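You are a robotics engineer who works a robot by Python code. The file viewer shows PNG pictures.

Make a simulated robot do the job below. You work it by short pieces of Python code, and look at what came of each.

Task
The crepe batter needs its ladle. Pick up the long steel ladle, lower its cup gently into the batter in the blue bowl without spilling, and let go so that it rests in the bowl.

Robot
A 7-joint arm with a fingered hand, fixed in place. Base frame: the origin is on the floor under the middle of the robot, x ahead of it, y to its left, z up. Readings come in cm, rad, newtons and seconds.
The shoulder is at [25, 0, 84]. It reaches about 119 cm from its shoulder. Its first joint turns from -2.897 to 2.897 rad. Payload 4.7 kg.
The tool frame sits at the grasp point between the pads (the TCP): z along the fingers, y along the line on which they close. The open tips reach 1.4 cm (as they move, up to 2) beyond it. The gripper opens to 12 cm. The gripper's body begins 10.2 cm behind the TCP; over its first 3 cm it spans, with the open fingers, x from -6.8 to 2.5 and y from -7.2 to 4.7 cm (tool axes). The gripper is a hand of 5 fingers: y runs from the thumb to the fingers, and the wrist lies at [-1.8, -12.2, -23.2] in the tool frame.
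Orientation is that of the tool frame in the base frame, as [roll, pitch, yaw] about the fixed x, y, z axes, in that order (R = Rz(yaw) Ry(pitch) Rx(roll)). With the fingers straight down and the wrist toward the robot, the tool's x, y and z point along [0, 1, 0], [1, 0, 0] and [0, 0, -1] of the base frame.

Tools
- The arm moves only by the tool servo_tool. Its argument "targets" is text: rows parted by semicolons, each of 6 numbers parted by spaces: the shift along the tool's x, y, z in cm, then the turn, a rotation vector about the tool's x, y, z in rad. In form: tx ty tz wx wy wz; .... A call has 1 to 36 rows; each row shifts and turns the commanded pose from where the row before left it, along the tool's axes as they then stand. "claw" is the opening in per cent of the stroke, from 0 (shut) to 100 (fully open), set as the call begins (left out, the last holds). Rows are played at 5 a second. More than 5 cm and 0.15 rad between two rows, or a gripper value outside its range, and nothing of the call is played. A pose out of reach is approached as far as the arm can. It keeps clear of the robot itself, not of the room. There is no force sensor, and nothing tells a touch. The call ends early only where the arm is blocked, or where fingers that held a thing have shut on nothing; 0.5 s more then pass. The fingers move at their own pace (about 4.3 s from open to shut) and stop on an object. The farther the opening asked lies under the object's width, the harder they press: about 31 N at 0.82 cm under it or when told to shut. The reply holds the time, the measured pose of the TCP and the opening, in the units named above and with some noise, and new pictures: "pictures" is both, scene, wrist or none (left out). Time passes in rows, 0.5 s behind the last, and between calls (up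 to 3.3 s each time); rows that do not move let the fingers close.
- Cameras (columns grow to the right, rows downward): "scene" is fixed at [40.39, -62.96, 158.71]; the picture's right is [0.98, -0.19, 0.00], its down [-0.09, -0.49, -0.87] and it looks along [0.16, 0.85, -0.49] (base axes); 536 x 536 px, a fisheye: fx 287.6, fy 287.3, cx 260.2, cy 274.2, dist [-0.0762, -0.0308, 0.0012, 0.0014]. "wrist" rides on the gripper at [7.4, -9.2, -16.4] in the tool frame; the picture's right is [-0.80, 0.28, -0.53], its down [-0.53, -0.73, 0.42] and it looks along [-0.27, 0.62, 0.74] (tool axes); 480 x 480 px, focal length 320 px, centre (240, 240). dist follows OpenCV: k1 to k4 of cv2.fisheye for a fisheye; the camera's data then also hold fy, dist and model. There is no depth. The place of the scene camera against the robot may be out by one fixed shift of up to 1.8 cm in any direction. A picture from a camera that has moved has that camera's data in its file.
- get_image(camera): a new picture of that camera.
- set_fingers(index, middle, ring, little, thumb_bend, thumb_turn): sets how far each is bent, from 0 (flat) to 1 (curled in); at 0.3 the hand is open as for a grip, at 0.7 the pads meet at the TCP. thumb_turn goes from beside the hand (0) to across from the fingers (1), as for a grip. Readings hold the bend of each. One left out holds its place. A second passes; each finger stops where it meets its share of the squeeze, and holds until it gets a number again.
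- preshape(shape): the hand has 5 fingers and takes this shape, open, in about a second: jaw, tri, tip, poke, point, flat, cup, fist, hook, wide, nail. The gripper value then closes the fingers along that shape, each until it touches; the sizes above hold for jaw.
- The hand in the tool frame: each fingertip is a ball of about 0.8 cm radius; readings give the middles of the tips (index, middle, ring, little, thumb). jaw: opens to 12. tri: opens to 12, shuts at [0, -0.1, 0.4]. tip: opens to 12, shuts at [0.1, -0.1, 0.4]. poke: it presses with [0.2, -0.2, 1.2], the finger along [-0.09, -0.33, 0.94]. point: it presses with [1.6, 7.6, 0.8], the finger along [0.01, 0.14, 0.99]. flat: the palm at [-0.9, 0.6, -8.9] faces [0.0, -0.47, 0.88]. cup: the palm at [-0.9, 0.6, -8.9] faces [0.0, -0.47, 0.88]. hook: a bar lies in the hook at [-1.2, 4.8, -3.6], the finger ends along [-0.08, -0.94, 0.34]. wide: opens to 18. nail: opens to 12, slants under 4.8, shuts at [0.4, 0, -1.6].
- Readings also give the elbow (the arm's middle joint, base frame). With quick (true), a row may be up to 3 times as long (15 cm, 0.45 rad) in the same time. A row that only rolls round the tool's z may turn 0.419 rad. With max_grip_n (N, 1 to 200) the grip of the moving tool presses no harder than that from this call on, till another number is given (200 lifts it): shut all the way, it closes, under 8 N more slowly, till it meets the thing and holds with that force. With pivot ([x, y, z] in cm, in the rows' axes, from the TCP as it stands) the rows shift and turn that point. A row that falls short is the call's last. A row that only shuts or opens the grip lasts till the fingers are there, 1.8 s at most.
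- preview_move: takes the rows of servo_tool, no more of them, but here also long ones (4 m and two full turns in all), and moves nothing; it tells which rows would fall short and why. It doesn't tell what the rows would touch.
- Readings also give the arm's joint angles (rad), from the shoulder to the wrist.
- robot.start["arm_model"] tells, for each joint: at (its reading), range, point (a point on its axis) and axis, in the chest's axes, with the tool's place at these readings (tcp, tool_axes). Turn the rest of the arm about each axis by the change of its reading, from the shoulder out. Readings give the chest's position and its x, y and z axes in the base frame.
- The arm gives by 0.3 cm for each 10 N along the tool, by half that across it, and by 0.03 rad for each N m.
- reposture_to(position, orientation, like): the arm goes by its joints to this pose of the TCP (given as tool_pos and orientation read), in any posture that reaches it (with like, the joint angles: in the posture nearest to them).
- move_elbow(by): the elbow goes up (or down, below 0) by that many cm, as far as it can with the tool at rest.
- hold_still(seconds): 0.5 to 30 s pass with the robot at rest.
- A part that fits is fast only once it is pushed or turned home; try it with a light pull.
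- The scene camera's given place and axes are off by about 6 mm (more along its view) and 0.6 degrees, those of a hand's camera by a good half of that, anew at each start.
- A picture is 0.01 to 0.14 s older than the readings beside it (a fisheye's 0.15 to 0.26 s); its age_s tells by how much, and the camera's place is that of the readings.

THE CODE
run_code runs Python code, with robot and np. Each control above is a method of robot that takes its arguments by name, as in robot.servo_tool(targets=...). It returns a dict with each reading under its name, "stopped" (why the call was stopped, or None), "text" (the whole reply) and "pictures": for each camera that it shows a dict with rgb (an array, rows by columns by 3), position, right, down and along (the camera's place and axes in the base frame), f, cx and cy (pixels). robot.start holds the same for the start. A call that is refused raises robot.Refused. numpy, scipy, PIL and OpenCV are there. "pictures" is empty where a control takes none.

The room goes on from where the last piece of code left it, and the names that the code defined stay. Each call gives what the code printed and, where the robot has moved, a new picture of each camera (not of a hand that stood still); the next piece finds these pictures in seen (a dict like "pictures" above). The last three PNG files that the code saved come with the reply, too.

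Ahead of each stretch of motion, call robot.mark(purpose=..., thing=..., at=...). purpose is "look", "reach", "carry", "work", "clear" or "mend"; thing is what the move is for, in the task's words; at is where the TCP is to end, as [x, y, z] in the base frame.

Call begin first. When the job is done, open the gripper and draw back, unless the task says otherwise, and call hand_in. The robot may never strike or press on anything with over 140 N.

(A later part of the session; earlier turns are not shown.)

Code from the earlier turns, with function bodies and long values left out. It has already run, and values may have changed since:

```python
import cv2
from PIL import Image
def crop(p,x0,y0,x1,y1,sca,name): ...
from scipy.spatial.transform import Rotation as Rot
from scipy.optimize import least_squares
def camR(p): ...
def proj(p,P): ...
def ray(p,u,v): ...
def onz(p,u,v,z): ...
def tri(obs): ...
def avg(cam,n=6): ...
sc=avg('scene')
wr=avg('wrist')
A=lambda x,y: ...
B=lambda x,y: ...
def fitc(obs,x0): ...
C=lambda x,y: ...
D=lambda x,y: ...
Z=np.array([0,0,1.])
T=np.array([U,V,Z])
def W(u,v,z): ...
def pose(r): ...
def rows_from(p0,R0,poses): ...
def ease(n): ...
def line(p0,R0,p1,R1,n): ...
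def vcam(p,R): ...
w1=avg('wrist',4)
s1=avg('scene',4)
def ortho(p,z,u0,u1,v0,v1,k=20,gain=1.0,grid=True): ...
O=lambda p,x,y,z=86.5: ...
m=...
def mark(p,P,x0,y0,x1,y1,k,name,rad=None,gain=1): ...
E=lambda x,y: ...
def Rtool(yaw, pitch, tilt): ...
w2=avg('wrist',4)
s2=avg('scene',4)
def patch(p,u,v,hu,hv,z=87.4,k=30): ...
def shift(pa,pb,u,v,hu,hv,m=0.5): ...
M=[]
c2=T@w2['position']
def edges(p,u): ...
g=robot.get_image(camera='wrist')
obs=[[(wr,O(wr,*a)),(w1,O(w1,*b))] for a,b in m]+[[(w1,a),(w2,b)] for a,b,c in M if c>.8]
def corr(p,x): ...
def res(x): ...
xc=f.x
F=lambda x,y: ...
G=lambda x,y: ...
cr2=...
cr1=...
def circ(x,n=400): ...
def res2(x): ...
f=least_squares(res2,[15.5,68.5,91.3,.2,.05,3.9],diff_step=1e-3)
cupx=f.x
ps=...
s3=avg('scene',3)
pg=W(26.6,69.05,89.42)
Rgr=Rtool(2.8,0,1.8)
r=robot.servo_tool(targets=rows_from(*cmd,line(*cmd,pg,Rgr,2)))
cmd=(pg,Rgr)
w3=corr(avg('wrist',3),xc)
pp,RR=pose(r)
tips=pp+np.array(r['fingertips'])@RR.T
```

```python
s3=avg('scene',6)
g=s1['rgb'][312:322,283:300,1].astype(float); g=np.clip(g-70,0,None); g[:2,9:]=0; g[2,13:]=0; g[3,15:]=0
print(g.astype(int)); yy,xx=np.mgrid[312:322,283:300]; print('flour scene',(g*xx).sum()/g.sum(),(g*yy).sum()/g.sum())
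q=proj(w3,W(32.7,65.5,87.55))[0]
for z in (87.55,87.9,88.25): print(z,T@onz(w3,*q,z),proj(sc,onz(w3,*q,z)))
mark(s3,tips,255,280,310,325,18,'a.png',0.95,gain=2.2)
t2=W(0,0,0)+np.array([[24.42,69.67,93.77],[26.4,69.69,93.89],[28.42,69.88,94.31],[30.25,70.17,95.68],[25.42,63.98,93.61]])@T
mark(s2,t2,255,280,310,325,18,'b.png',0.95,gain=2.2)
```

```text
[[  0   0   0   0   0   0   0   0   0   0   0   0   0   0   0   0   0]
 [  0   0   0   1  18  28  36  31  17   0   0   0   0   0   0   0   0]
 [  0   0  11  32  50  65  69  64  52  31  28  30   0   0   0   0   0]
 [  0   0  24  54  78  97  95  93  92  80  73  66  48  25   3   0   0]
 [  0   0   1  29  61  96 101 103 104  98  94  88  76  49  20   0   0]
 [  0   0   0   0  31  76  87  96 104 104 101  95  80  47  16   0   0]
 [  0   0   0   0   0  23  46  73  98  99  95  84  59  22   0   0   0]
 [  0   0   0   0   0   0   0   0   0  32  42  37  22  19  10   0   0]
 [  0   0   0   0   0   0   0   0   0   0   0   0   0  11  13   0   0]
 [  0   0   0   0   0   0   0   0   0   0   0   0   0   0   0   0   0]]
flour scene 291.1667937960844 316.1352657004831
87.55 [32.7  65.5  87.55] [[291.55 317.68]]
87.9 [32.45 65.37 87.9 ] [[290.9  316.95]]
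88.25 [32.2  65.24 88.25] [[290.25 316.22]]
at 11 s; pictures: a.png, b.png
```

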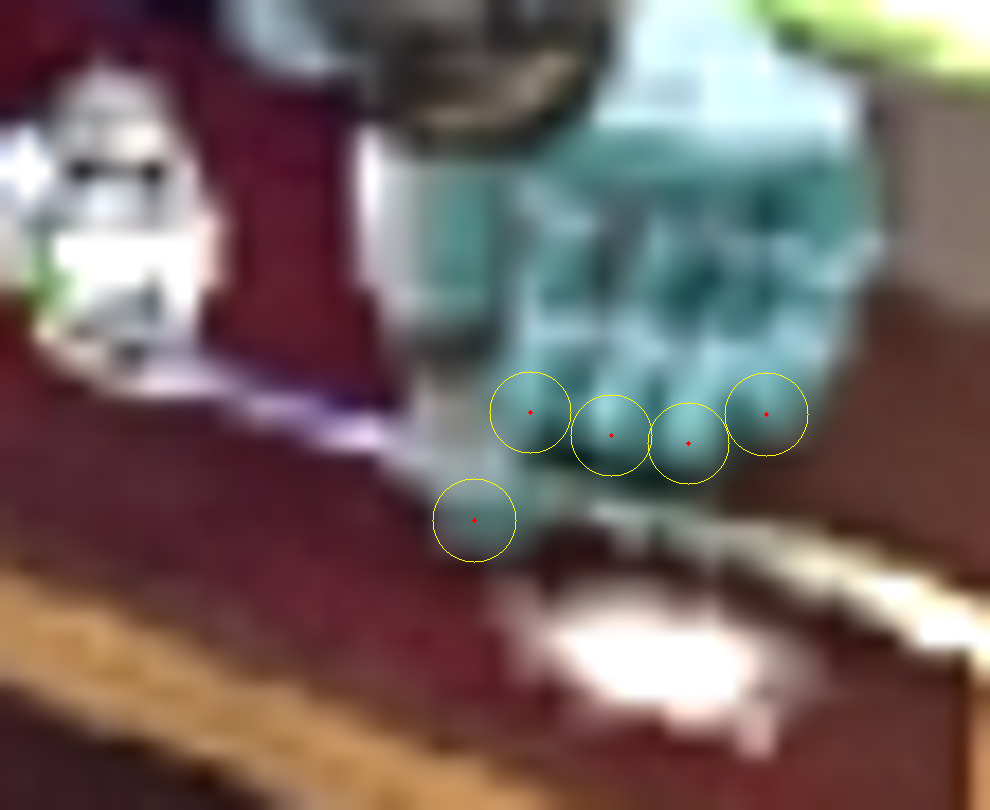

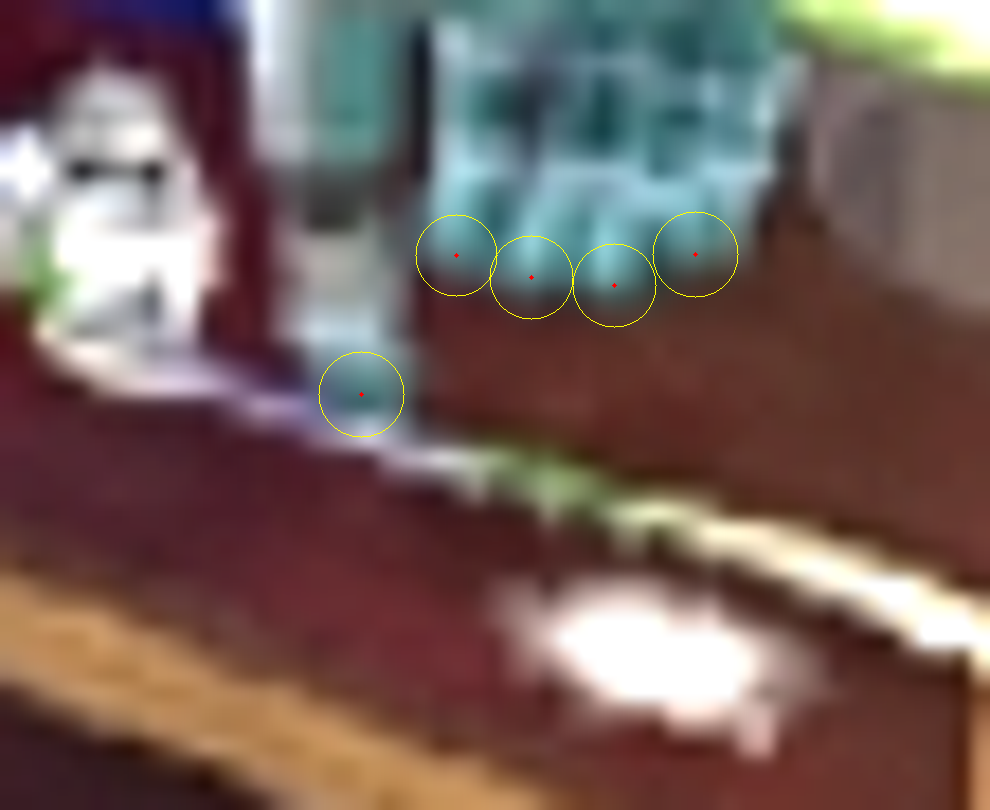

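```python
robot.mark(purpose='reach',thing='long steel ladle',at=pg.tolist())
r=robot.servo_tool(targets='0 0 0 0 0 0',claw=0,max_grip_n=18)
print(r['text'])
w4=corr(avg('wrist',3),xc)
pp,RR=pose(r); tips=pp+np.array(r['fingertips'])@RR.T; print(T@pp,tips@T.T)
mark(w4,tips,0,80,400,440,3,'a.png',0.8,gain=1.3)
```

```text
time_s: 12.5
tool_pos: [67.69, 29.99, 89.72]
orientation: [3.11, 0.0, 2.404]
gripper_width: 0.26
shape: jaw
bend: [0.71, 0.7, 0.7, 0.71, 0.69, 1.0]
fingertips: [[0.68, 0.63, 0.35], [-1.25, 0.93, 0.36], [-3.31, 0.62, 0.13], [-5.12, 0.6, -1.46], [0.11, -0.85, 0.26]]
joint angles: [-0.497, -0.243, 0.346, 2.016, 0.524, 0.424, -0.75]
elbow: [25.47, 0.61, 131.45]
joints allow a turn about the tool's z of: [0.0, -2.618]
chest position: [24.98, -0.09, 83.87]
chest axes: [[1.0, 0.0001, 0.0001], [-0.0001, 1.0, 0.0], [-0.0001, 0.0, 1.0]]
[26.66 69.07 89.72] [[25.95 69.68 89.39]
 [27.86 70.07 89.39]
 [29.93 69.85 89.61]
 [31.75 69.87 91.2 ]
 [26.59 68.22 89.43]]
at 12 s; pictures: scene, wrist, a.png
```

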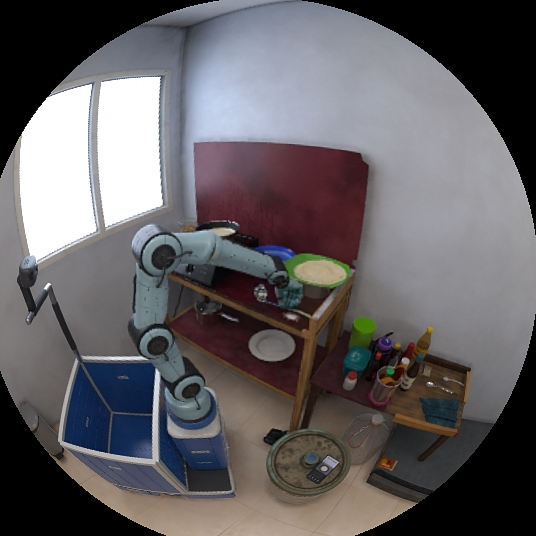

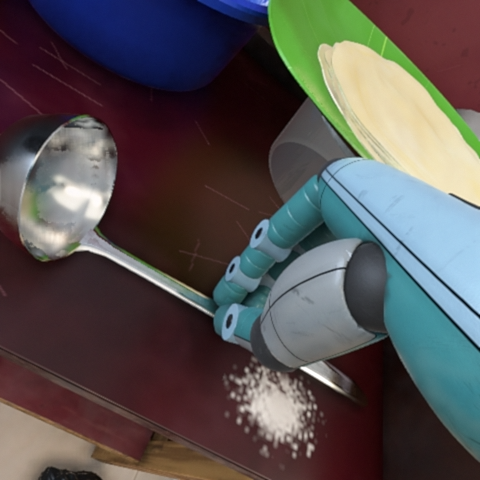

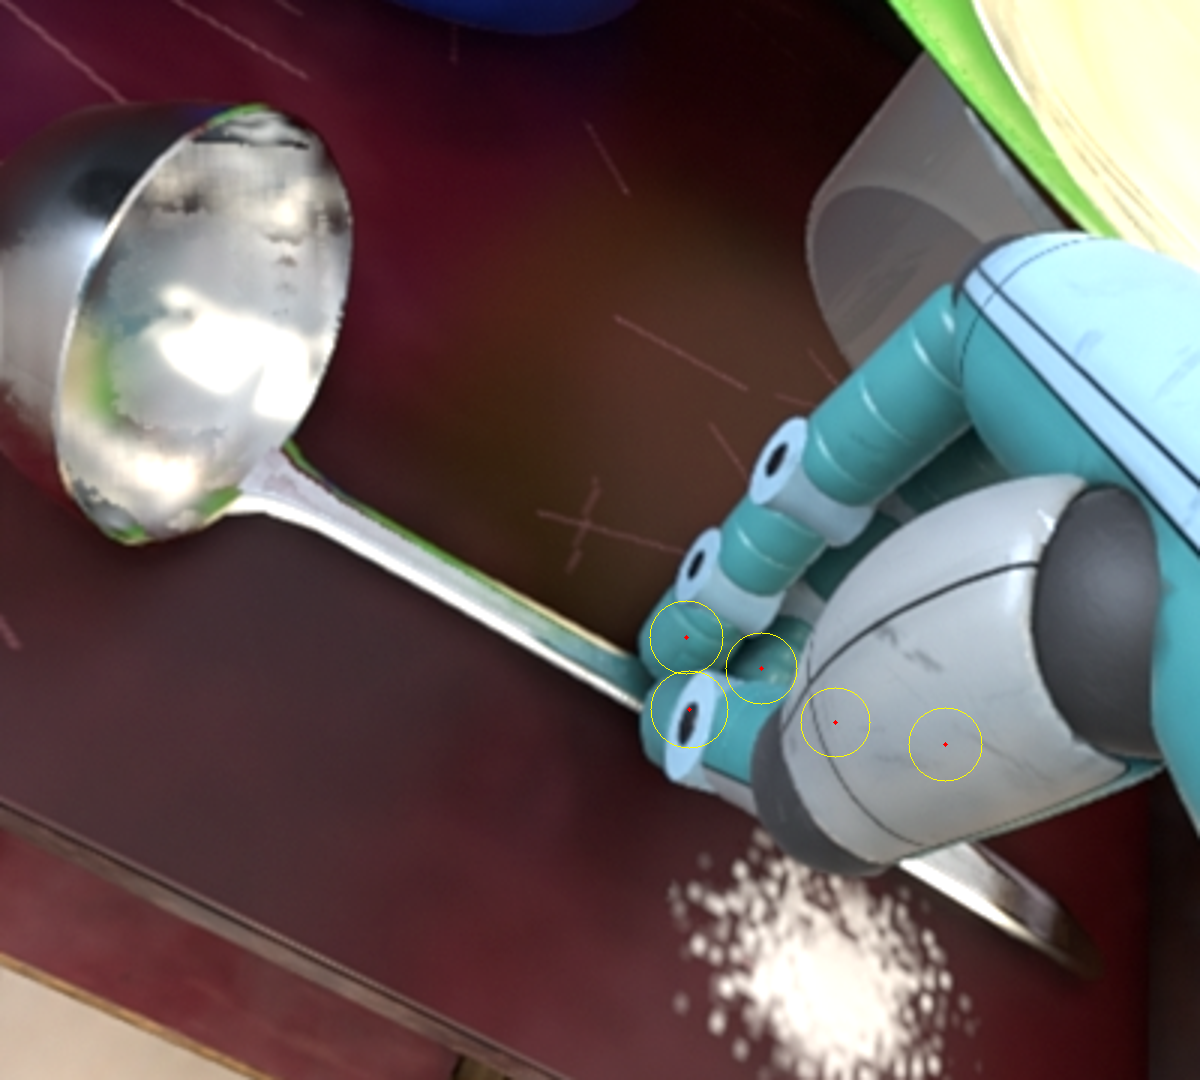

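```python
def gam(im,g=0.55): return (255*(im/255.)**g).astype(np.uint8)
ims=[]
for p in (corr(w1,xc),w3,w4):
    im=gam(ortho(p,87.55,15,43,67,72,k=45,grid=False)); im=cv2.resize(im,(im.shape[1],350))
    for u in range(16,43,2):
        cv2.putText(im,str(u),((u-15)*45-8,12),0,.45,(0,255,255))
        for v in range(68,72): cv2.circle(im,((u-15)*45,(72-v)*70),1,(255,0,0),-1)
    ims.append(im); print(T@p['position'])
Image.fromarray(np.vstack(ims)).save('a.png')
mark(w4,[],280,345,380,415,12,'b.png',gain=1.8)
```

```text
[ 12.59  52.5  126.54]
[ 19.77  58.75 105.64]
[ 19.62  58.76 105.91]
at 12 s; pictures: a.png, b.png
```

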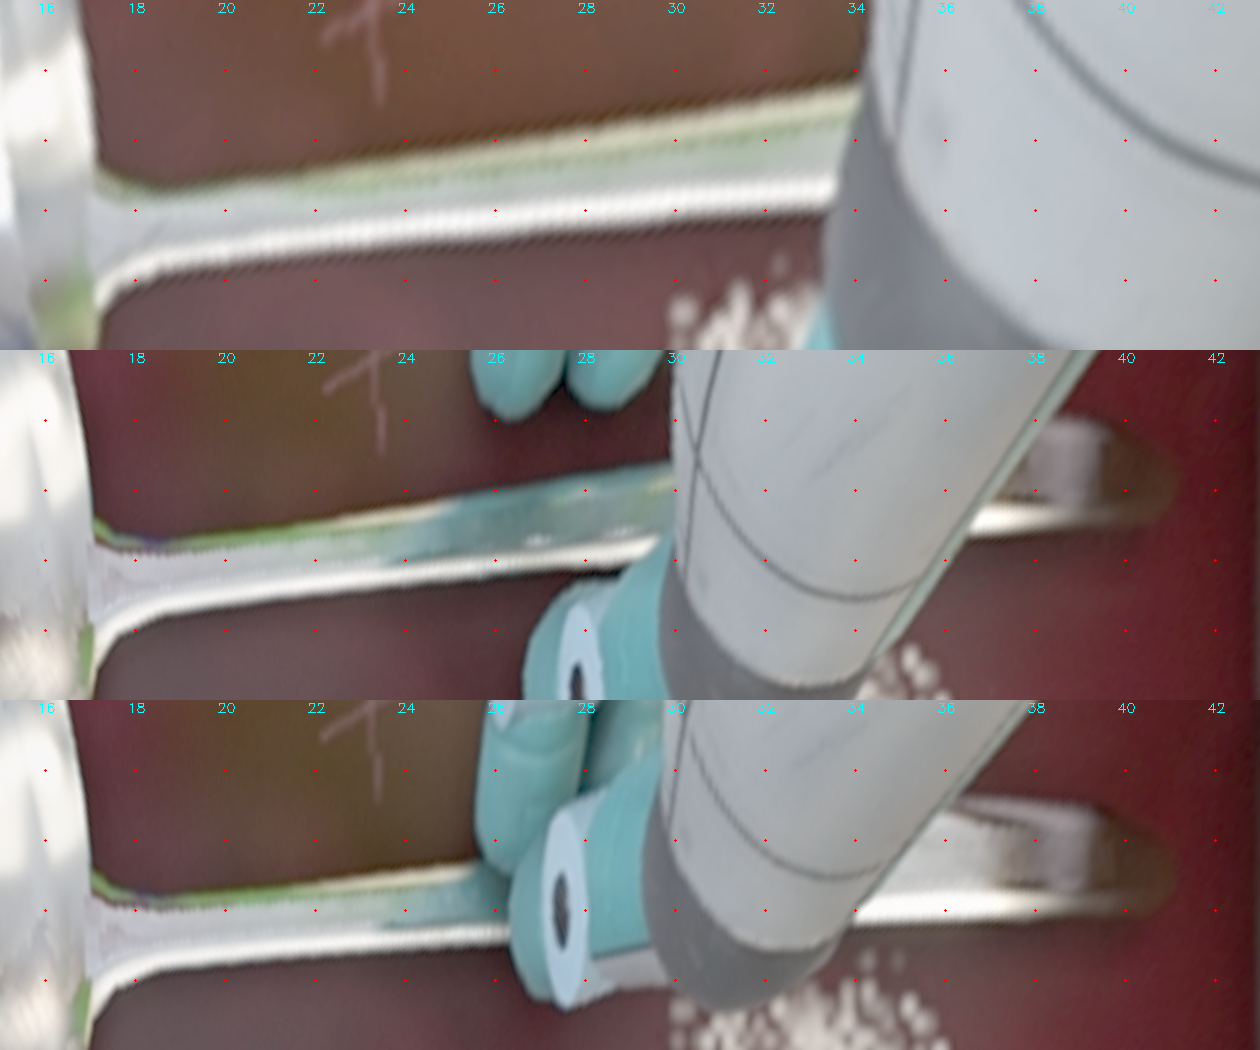

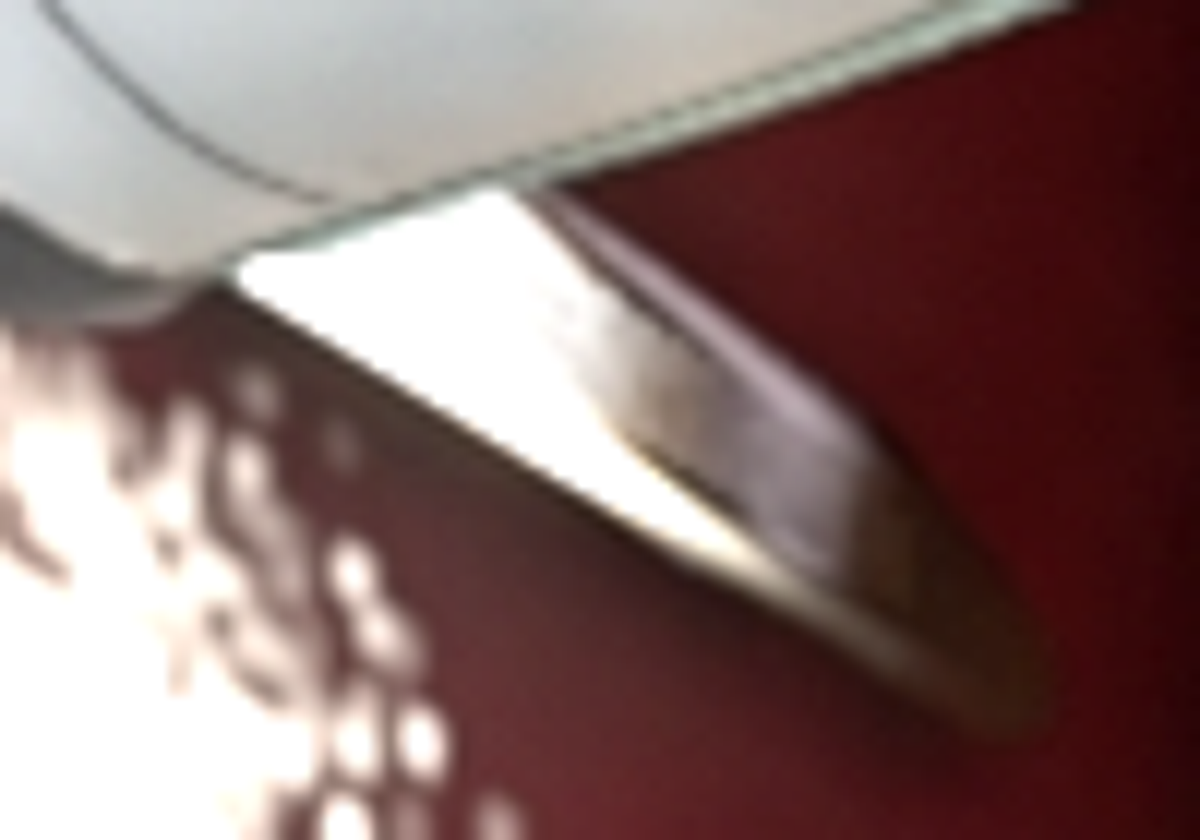

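```python
Rn=Rtool(2.2,0,0)
pb=W(26.6,65.8,92.0)
robot.mark(purpose='mend',thing='long steel ladle',at=pb.tolist())
ps=[(W(26.6,69.0,90.2),Rgr),(W(26.6,68.4,91.0),Rtool(2.6,0,1.5)),(W(26.6,67.0,91.7),Rtool(2.4,0,.7)),(pb,Rn)]
r=robot.servo_tool(targets=rows_from(*cmd,ps),claw=20); cmd=(pb,Rn); print(r['text'])
if r['stopped'] is None:
    r=robot.preshape(shape='nail'); print(r['text'])
```

```text
time_s: 13.9
tool_pos: [65.31, 27.5, 92.1]
orientation: [3.138, 0.002, 2.397]
gripper_width: 2.26
shape: jaw
bend: [0.62, 0.62, 0.62, 0.62, 0.63, 1.0]
fingertips: [[0.72, 2.05, 0.47], [-1.28, 2.05, 0.42], [-3.33, 2.11, -0.12], [-5.09, 2.34, -1.4], [0.08, -2.07, 0.47]]
joint angles: [-0.48, -0.297, 0.302, 2.051, 0.435, 0.508, -0.663]
elbow: [22.55, -1.09, 131.5]
joints allow a turn about the tool's z of: [0.0, -2.618]
chest position: [24.99, -0.09, 83.87]
chest axes: [[1.0, 0.0, -0.0001], [0.0, 1.0, 0.0], [0.0001, 0.0, 1.0]]
time_s: 14.8
tool_pos: [65.32, 27.5, 92.1]
orientation: [3.14, 0.002, 2.397]
gripper_width: 11.47
shape: nail
bend: [0.31, 0.91, 0.93, 0.94, 0.31, 0.97]
fingertips: [[0.11, 6.71, 0.44], [-1.09, -0.42, -5.18], [-3.05, -1.1, -6.14], [-4.3, -0.96, -7.03], [-0.06, -6.85, 0.3]]
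joint angles: [-0.48, -0.297, 0.3, 2.049, 0.433, 0.508, -0.661]
elbow: [22.74, -1.51, 131.65]
chest position: [24.99, -0.09, 83.87]
chest axes: [[1.0, 0.0, -0.0001], [0.0, 1.0, 0.0], [0.0001, 0.0, 1.0]]
at 15 s; pictures: scene, wrist
```

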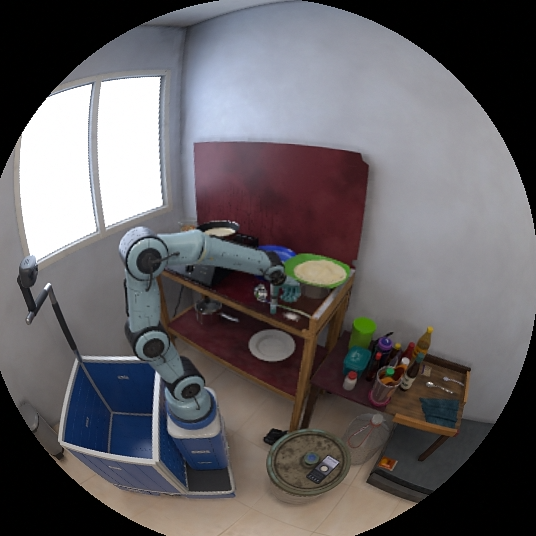

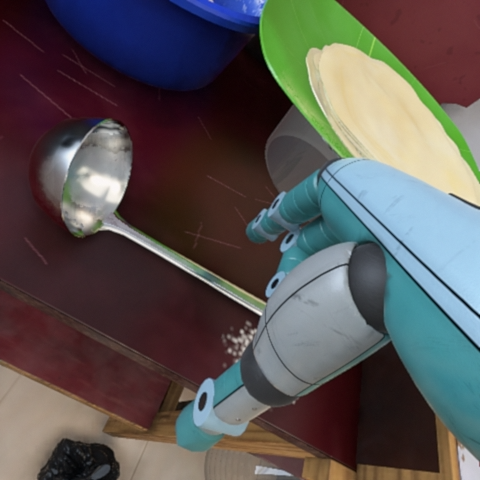

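```python
pc=W(26.6,68.4,90.0)
robot.mark(purpose='reach',thing='long steel ladle',at=pc.tolist())
ps=[(pb+(pc-pb)*t**2,Rn) for t in ease(16)]
r=robot.servo_tool(targets=rows_from(*cmd,ps),claw=19); cmd=(pc,Rn); print(r['text'])
w5r=avg('wrist',3); s5=avg('scene',4)
# refit the mount with the touched table height
def res(x):
    o=list(x[:3]/np.array([.25,.25,.5]))+list(x[3:6]/.005)+[(x[6]-88.15)/.1]
    for (pa,a),(pb_,b) in obs:
        o+=list((onz(corr(pa,x),*a,x[6])-onz(corr(pb_,x),*b,x[6]))[:2]/(.25 if pa is wr else .06))
    o+=list(((proj(corr(w2,x),t2)-proj(corr(w2,xc),t2))[[0,1,4]]-[.4,0]).ravel()/1.0)
    return o
f=least_squares(res,xc); xd=f.x; print(xd.round(4).tolist(),f.cost)
w5=corr(w5r,xd)
pp,RR=pose(r); tips=pp+np.array(r['fingertips'])@RR.T; print(T@pp,tips@T.T)
mark(w5,tips,140,160,400,420,4,'a.png',0.8,gain=1.5)
Image.fromarray(ortho(w5,88.55,10,45,62,78,k=30,gain=1.3)).save('b.png')
mark(s5,tips,255,280,310,325,18,'c.png',0.95,gain=2.2)
```

```text
time_s: 20.3
tool_pos: [67.12, 29.43, 90.14]
orientation: [3.14, 0.0, 2.397]
gripper_width: 2.28
shape: nail
bend: [0.72, 0.93, 0.95, 0.96, 0.48, 1.0]
fingertips: [[0.32, 1.99, -1.57], [-0.96, -0.46, -5.57], [-3.02, -0.77, -6.57], [-4.34, -0.92, -7.46], [0.26, -2.1, -1.66]]
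joint angles: [-0.501, -0.241, 0.326, 2.016, 0.45, 0.459, -0.67]
elbow: [25.73, 0.19, 131.58]
joints allow a turn about the tool's z of: [0.0, -2.793]
chest position: [24.99, -0.08, 83.87]
chest axes: [[1.0, 0.0, -0.0001], [0.0, 1.0, -0.0001], [0.0001, 0.0001, 1.0]]
[-0.0039, -0.1721, -0.5927, 0.0059, -0.0085, 0.001, 88.0163] 10.079512093859103
[26.65 68.27 90.14] [[26.25 70.24 91.71]
 [27.63 67.84 95.71]
 [29.7  67.61 96.71]
 [31.03 67.52 97.6 ]
 [26.48 66.16 91.8 ]]
at 20 s; pictures: scene, wrist, a.png, b.png, c.png
```

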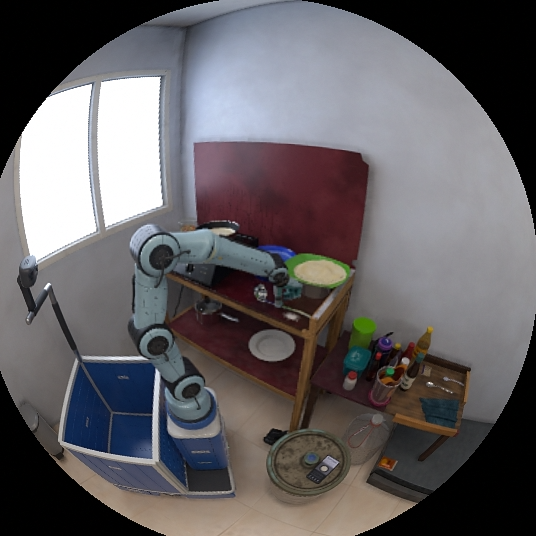

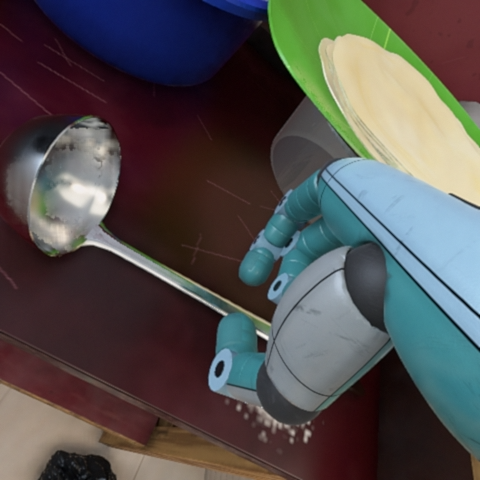

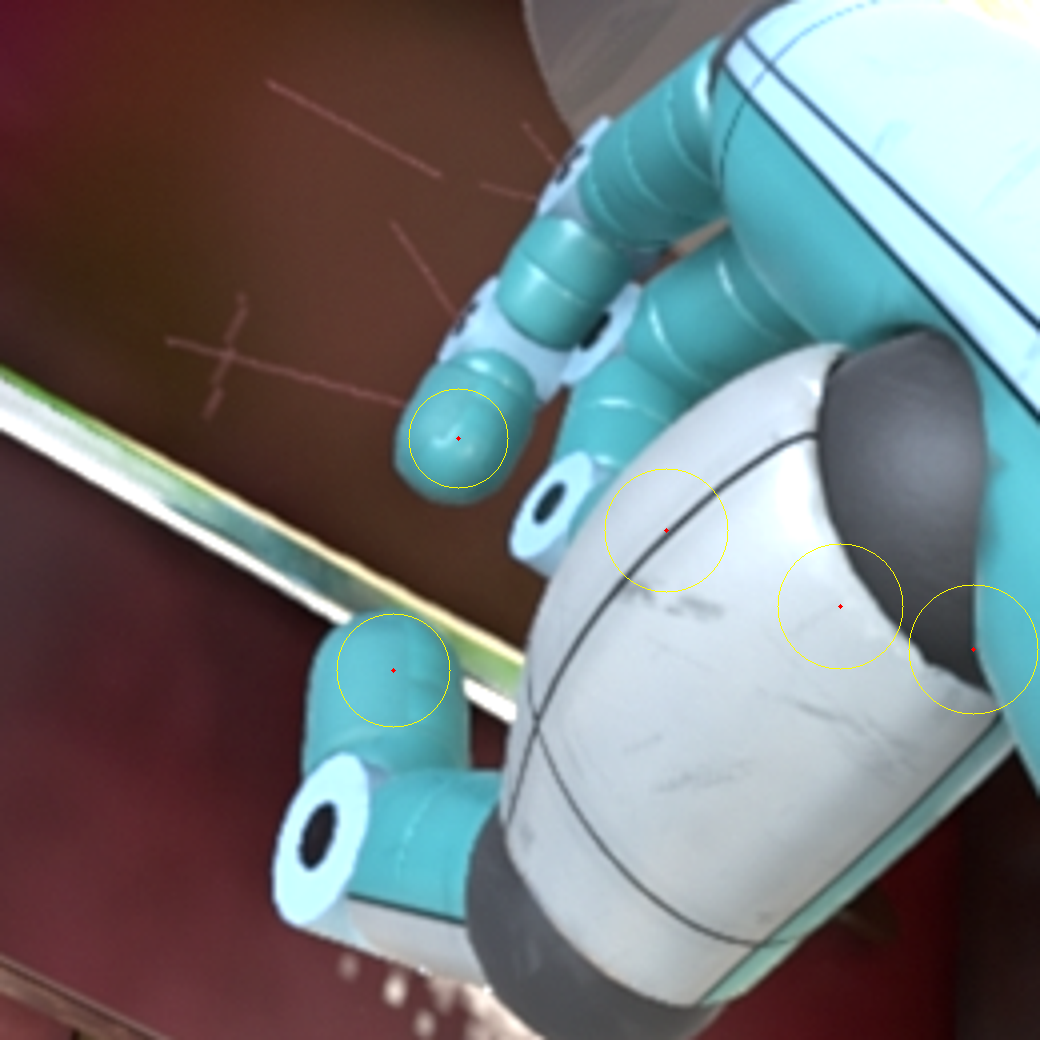

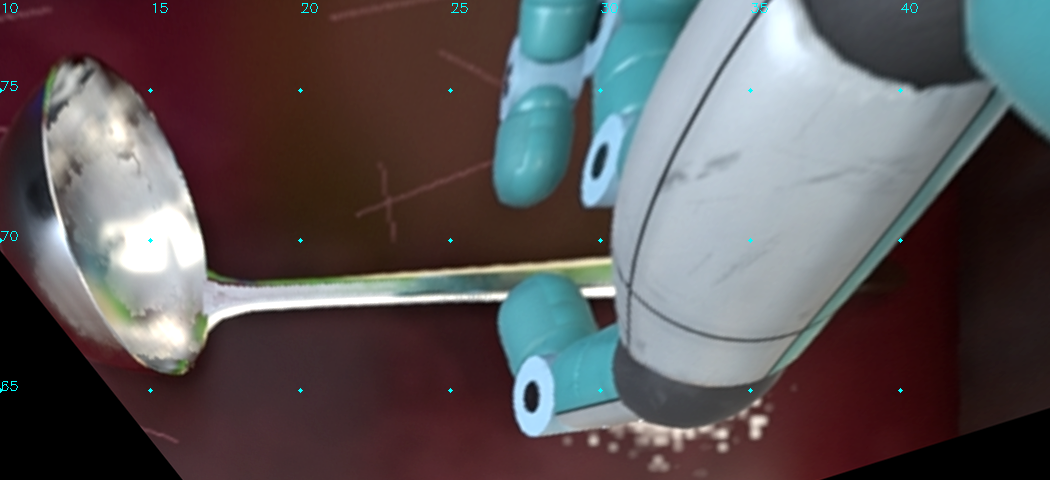

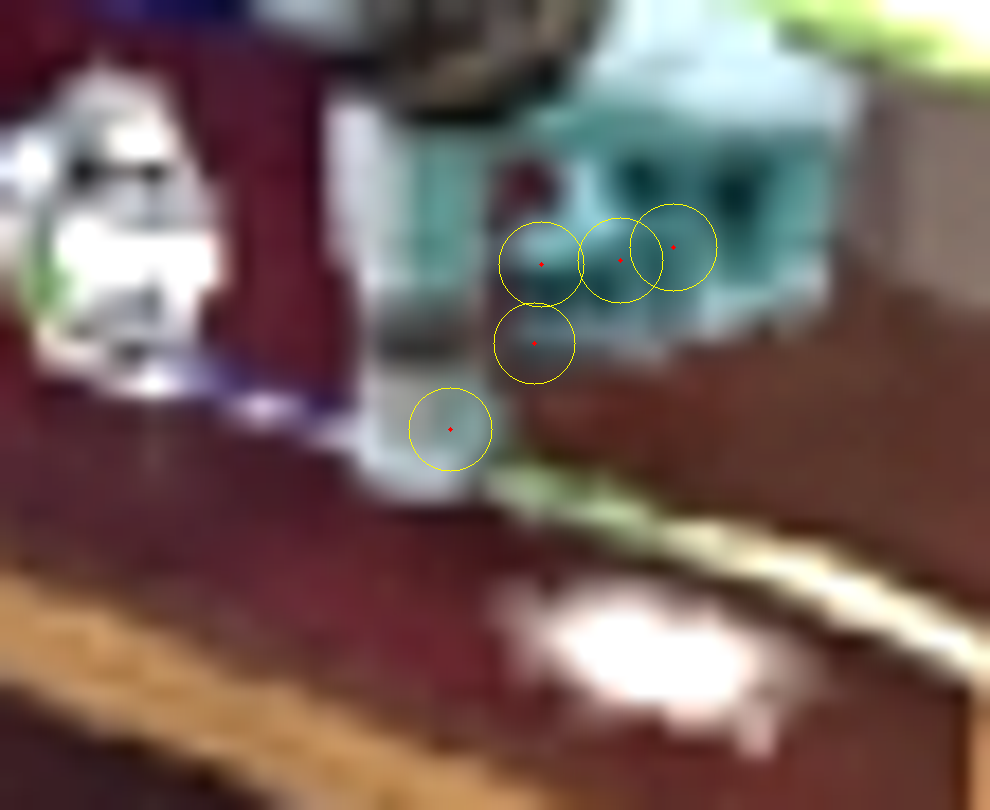

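```python
pg=W(26.5,68.7,87.3)
robot.mark(purpose='reach',thing='long steel ladle',at=pg.tolist())
r=robot.servo_tool(targets=rows_from(*cmd,line(*cmd,pg,Rn,6))); cmd=(pg,Rn); print(r['text'])
w6=corr(avg('wrist',3),xd)
pp,RR=pose(r); tips=pp+np.array(r['fingertips'])@RR.T; print(T@pp,tips@T.T)
mark(w6,tips,140,160,400,420,4,'a.png',0.8,gain=1.5)
```

```text
time_s: 21.9
tool_pos: [67.12, 29.69, 87.31]
orientation: [3.14, 0.0, 2.397]
gripper_width: 2.28
shape: nail
bend: [0.72, 0.93, 0.95, 0.96, 0.48, 1.0]
fingertips: [[0.32, 1.99, -1.57], [-0.96, -0.46, -5.57], [-3.02, -0.77, -6.57], [-4.34, -0.92, -7.46], [0.26, -2.1, -1.66]]
joint angles: [-0.506, -0.194, 0.304, 2.066, 0.52, 0.391, -0.744]
elbow: [26.79, 0.85, 131.61]
joints allow a turn about the tool's z of: [0.0, -2.793]
chest position: [24.99, -0.08, 83.87]
chest axes: [[1.0, 0.0, -0.0001], [0.0, 1.0, -0.0001], [0.0001, 0.0001, 1.0]]
[26.47 68.46 87.31] [[26.07 70.43 88.88]
 [27.45 68.03 92.88]
 [29.52 67.8  93.88]
 [30.84 67.7  94.77]
 [26.29 66.34 88.97]]
at 22 s; pictures: scene, wrist, a.png
```

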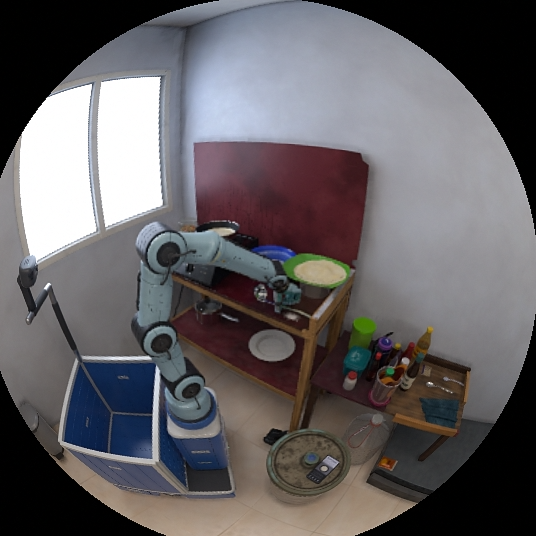

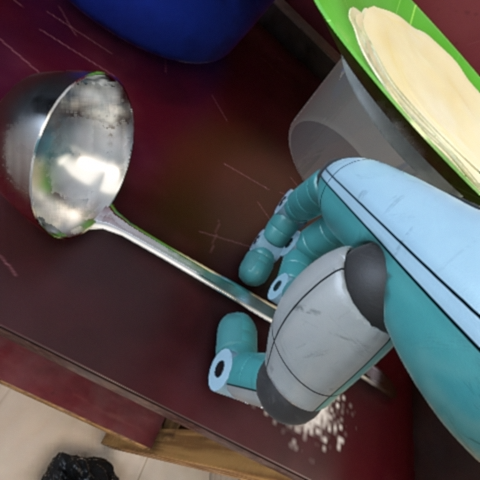

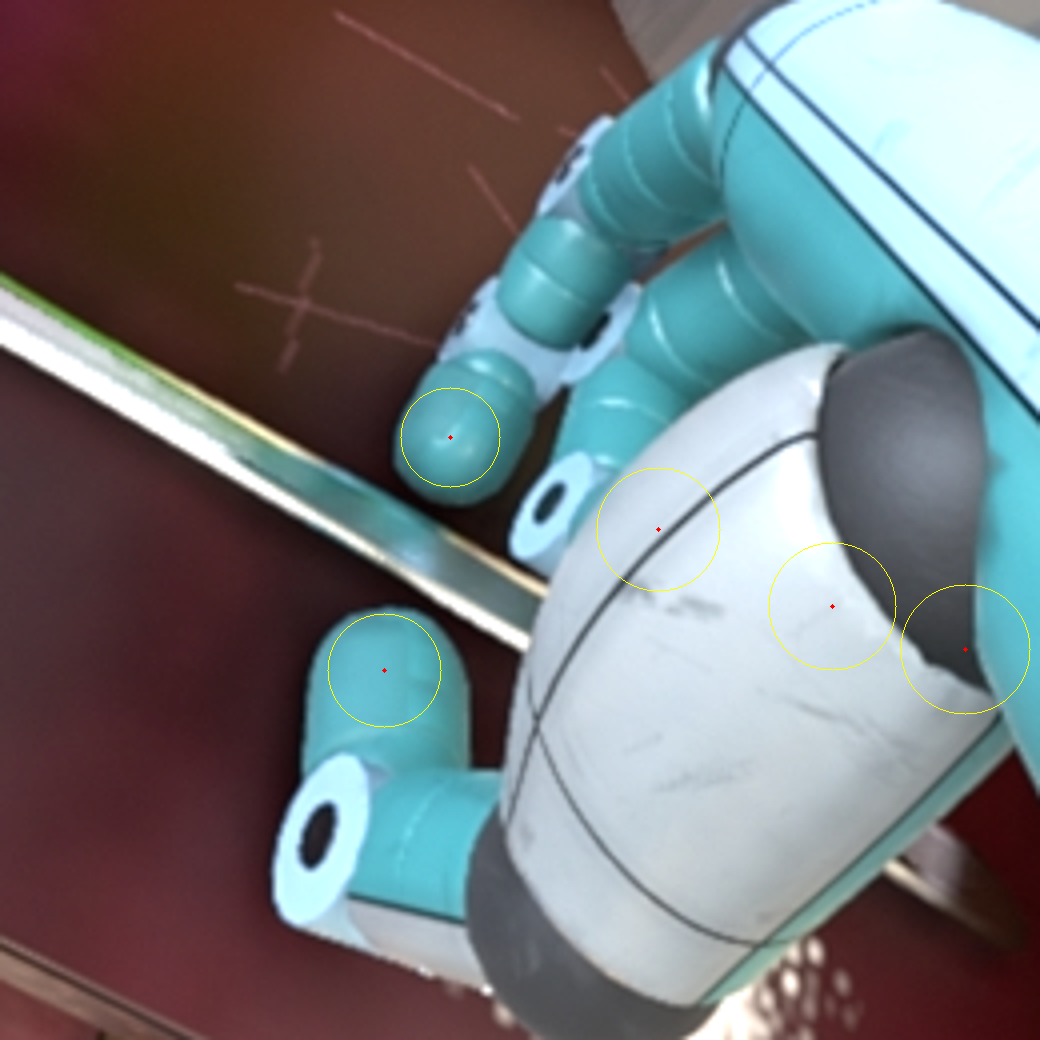

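```python
ft0=np.array(r['fingertips'])
robot.mark(purpose='reach',thing='long steel ladle',at=(pg-0.6*Z).tolist())
for i in range(3):
    pg=pg-0.35*Z
    r=robot.servo_tool(targets=rows_from(*cmd,[(pg,Rn)])); cmd=(pg,Rn)
    pp,RR=pose(r); d=np.array(r['fingertips'])-ft0
    print(T@pg,T@pp,d[[0,4]].tolist(),r['chest axes'][0],r['orientation'],r['stopped'])
    if np.abs(d).max()>0.04 or pp[2]-pg[2]>0.25: break
w6=corr(avg('wrist',3),xd)
tips=pp+np.array(r['fingertips'])@RR.T; print(tips@T.T)
mark(w6,tips,140,160,400,420,4,'a.png',0.8,gain=1.5)
```

```text
[26.5  68.7  86.95] [26.6  68.46 87.27] [[0.0, 0.0, 0.0], [0.0, 0.0, 0.0]] [1.0, 0.0, 0.0] [3.138, 0.0, 2.397] None
[[26.2  70.43 88.85]
 [27.58 68.02 92.84]
 [29.65 67.79 93.84]
 [30.98 67.69 94.73]
 [26.43 66.35 88.92]]
at 23 s; pictures: scene, wrist, a.png
```

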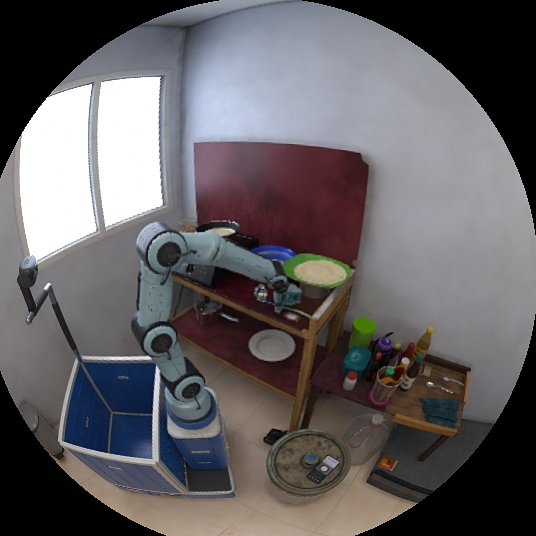

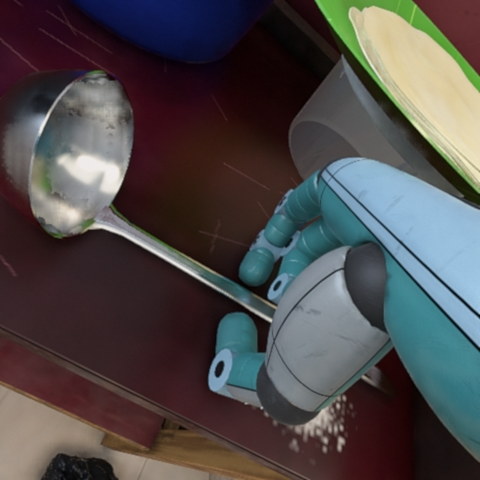

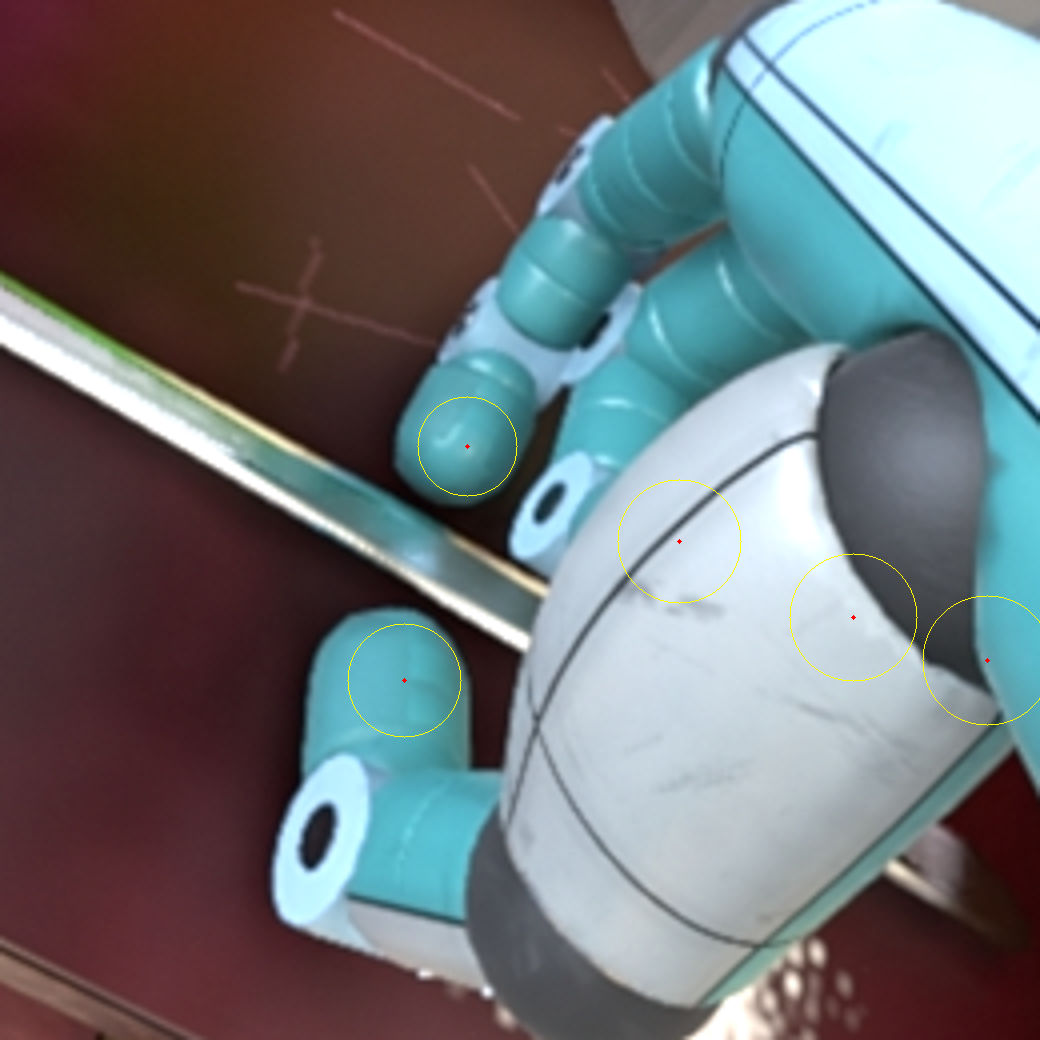

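```python
robot.mark(purpose='reach',thing='long steel ladle',at=pg.tolist())
r=robot.servo_tool(targets='0 0 0 0 0 0',claw=0,max_grip_n=5)
print(r['text'])
w7=corr(avg('wrist',3),xd)
pp,RR=pose(r); tips=pp+np.array(r['fingertips'])@RR.T; print(T@pp,tips@T.T)
mark(w7,tips[[0,4]],0,60,420,440,3,'a.png',0.8,gain=1.3)
```

```text
time_s: 24.4
tool_pos: [67.25, 29.61, 87.22]
orientation: [3.138, 0.0, 2.397]
gripper_width: 0.85
shape: nail
bend: [0.75, 0.98, 0.99, 1.0, 0.48, 1.0]
fingertips: [[0.44, 1.09, -1.57], [-0.98, -0.38, -6.63], [-2.89, -0.71, -7.42], [-4.31, -0.94, -7.98], [0.3, -1.42, -1.76]]
joint angles: [-0.506, -0.194, 0.307, 2.065, 0.527, 0.387, -0.75]
elbow: [27.11, 1.22, 131.41]
joints allow a turn about the tool's z of: [0.0, -2.793]
chest position: [24.98, -0.09, 83.87]
chest axes: [[1.0, 0.0, 0.0], [0.0, 1.0, 0.0], [0.0, 0.0, 1.0]]
[26.62 68.49 87.22] [[26.13 69.56 88.79]
 [27.61 68.13 93.85]
 [29.53 67.87 94.64]
 [30.96 67.7  95.2 ]
 [26.37 67.05 88.97]]
at 24 s; pictures: scene, wrist, a.png
```

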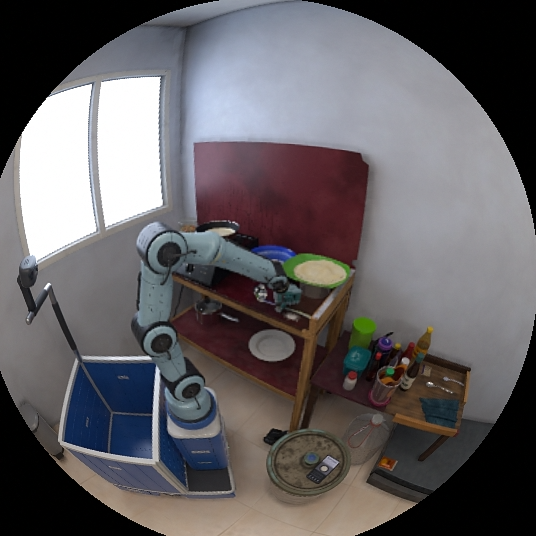

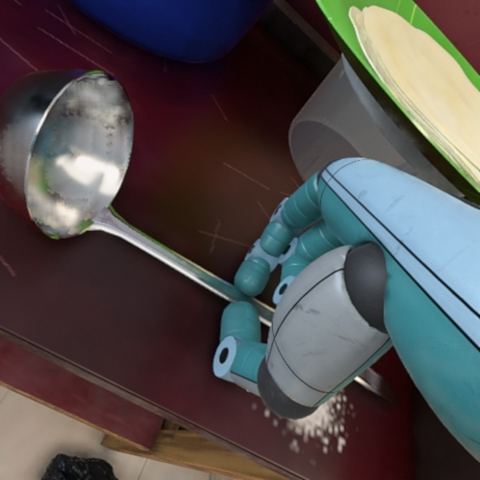

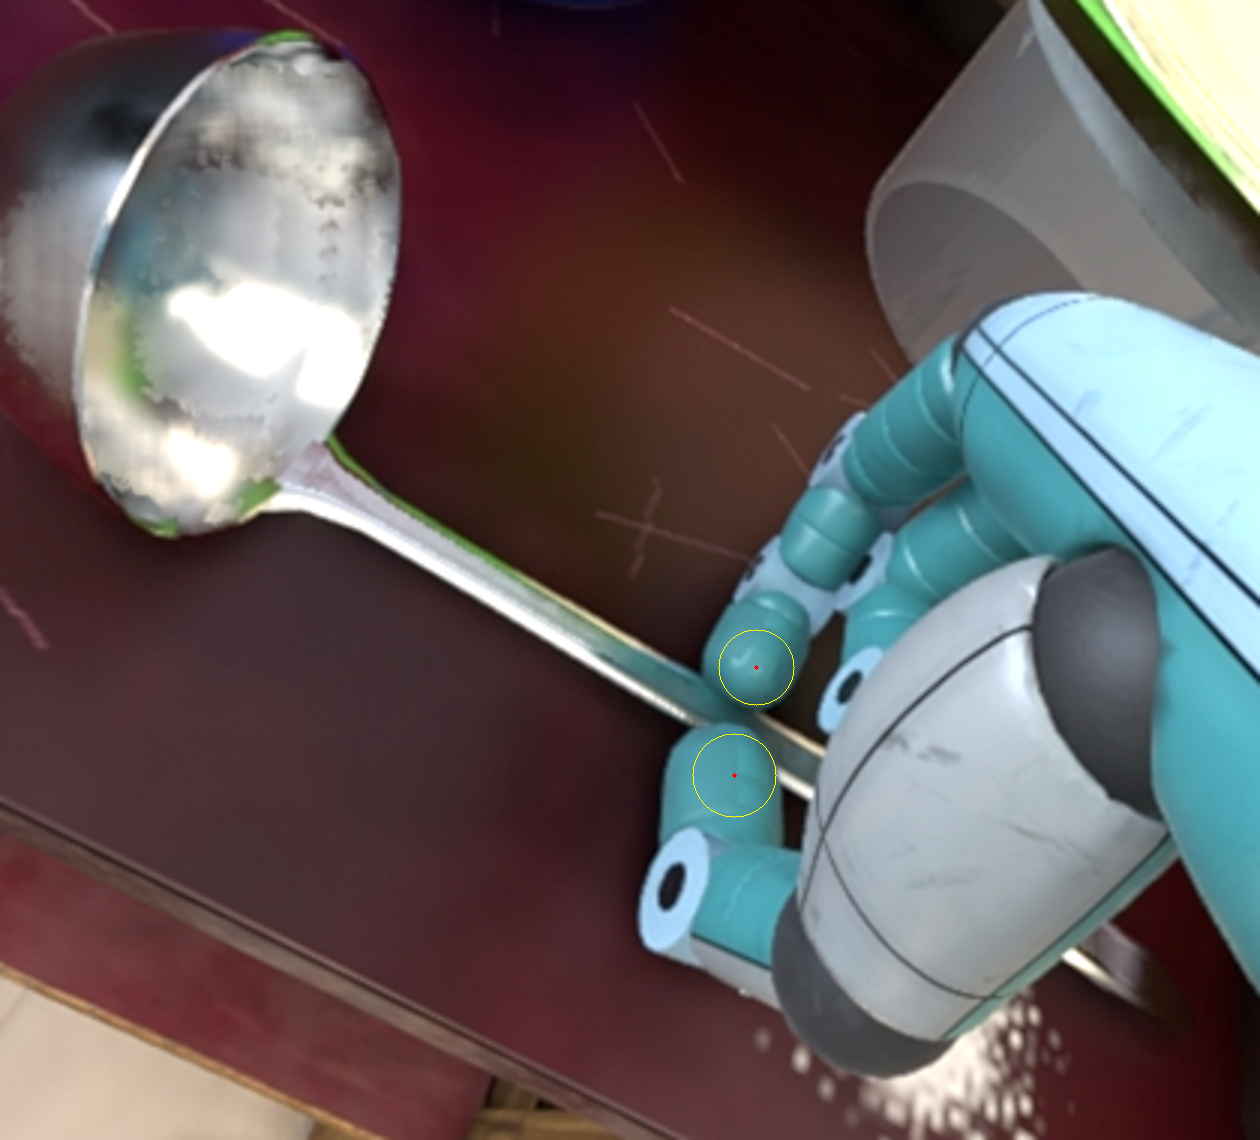

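```python
pl=W(26.5,68.3,89.9)
robot.mark(purpose='carry',thing='long steel ladle',at=pl.tolist())
ps=[(W(26.5,68.7,87.1),Rn),(W(26.5,68.7,87.6),Rn),(W(26.5,68.7,88.4),Rn),(W(26.5,68.6,89.2),Rn),(pl,Rn)]
r=robot.servo_tool(targets=rows_from(*cmd,ps),claw=0,max_grip_n=10); cmd=(pl,Rn)
print(r['text'])
w8=corr(avg('wrist',3),xd); s8=avg('scene',4)
pp,RR=pose(r); tips=pp+np.array(r['fingertips'])@RR.T; print(T@pp,tips@T.T)
mark(w8,tips[[0,4]],0,60,420,440,3,'a.png',0.8,gain=1.3)
mark(s8,tips[[0,4]],245,270,320,330,14,'c.png',0.95,gain=1.6)
```

```text
time_s: 26.1
tool_pos: [66.95, 29.37, 90.01]
orientation: [3.14, 0.002, 2.397]
gripper_width: 0.44
shape: nail
bend: [0.75, 0.99, 1.0, 1.0, 0.48, 1.0]
fingertips: [[0.36, 1.04, -1.55], [-0.99, -0.3, -6.7], [-3.02, -0.63, -7.6], [-4.48, -0.72, -8.17], [0.36, -1.26, -1.52]]
joint angles: [-0.504, -0.209, 0.267, 2.058, 0.457, 0.443, -0.677]
elbow: [25.61, 0.3, 131.96]
joints allow a turn about the tool's z of: [0.0, -2.793]
chest position: [24.99, -0.08, 83.87]
chest axes: [[1.0, 0.0, -0.0001], [0.0, 1.0, -0.0001], [0.0001, 0.0001, 1.0]]
[26.57 68.11 90.01] [[26.17 69.13 91.56]
 [27.56 67.84 96.71]
 [29.6  67.59 97.62]
 [31.06 67.56 98.19]
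 [26.26 66.83 91.53]]
at 26 s; pictures: scene, wrist, a.png, c.png
```

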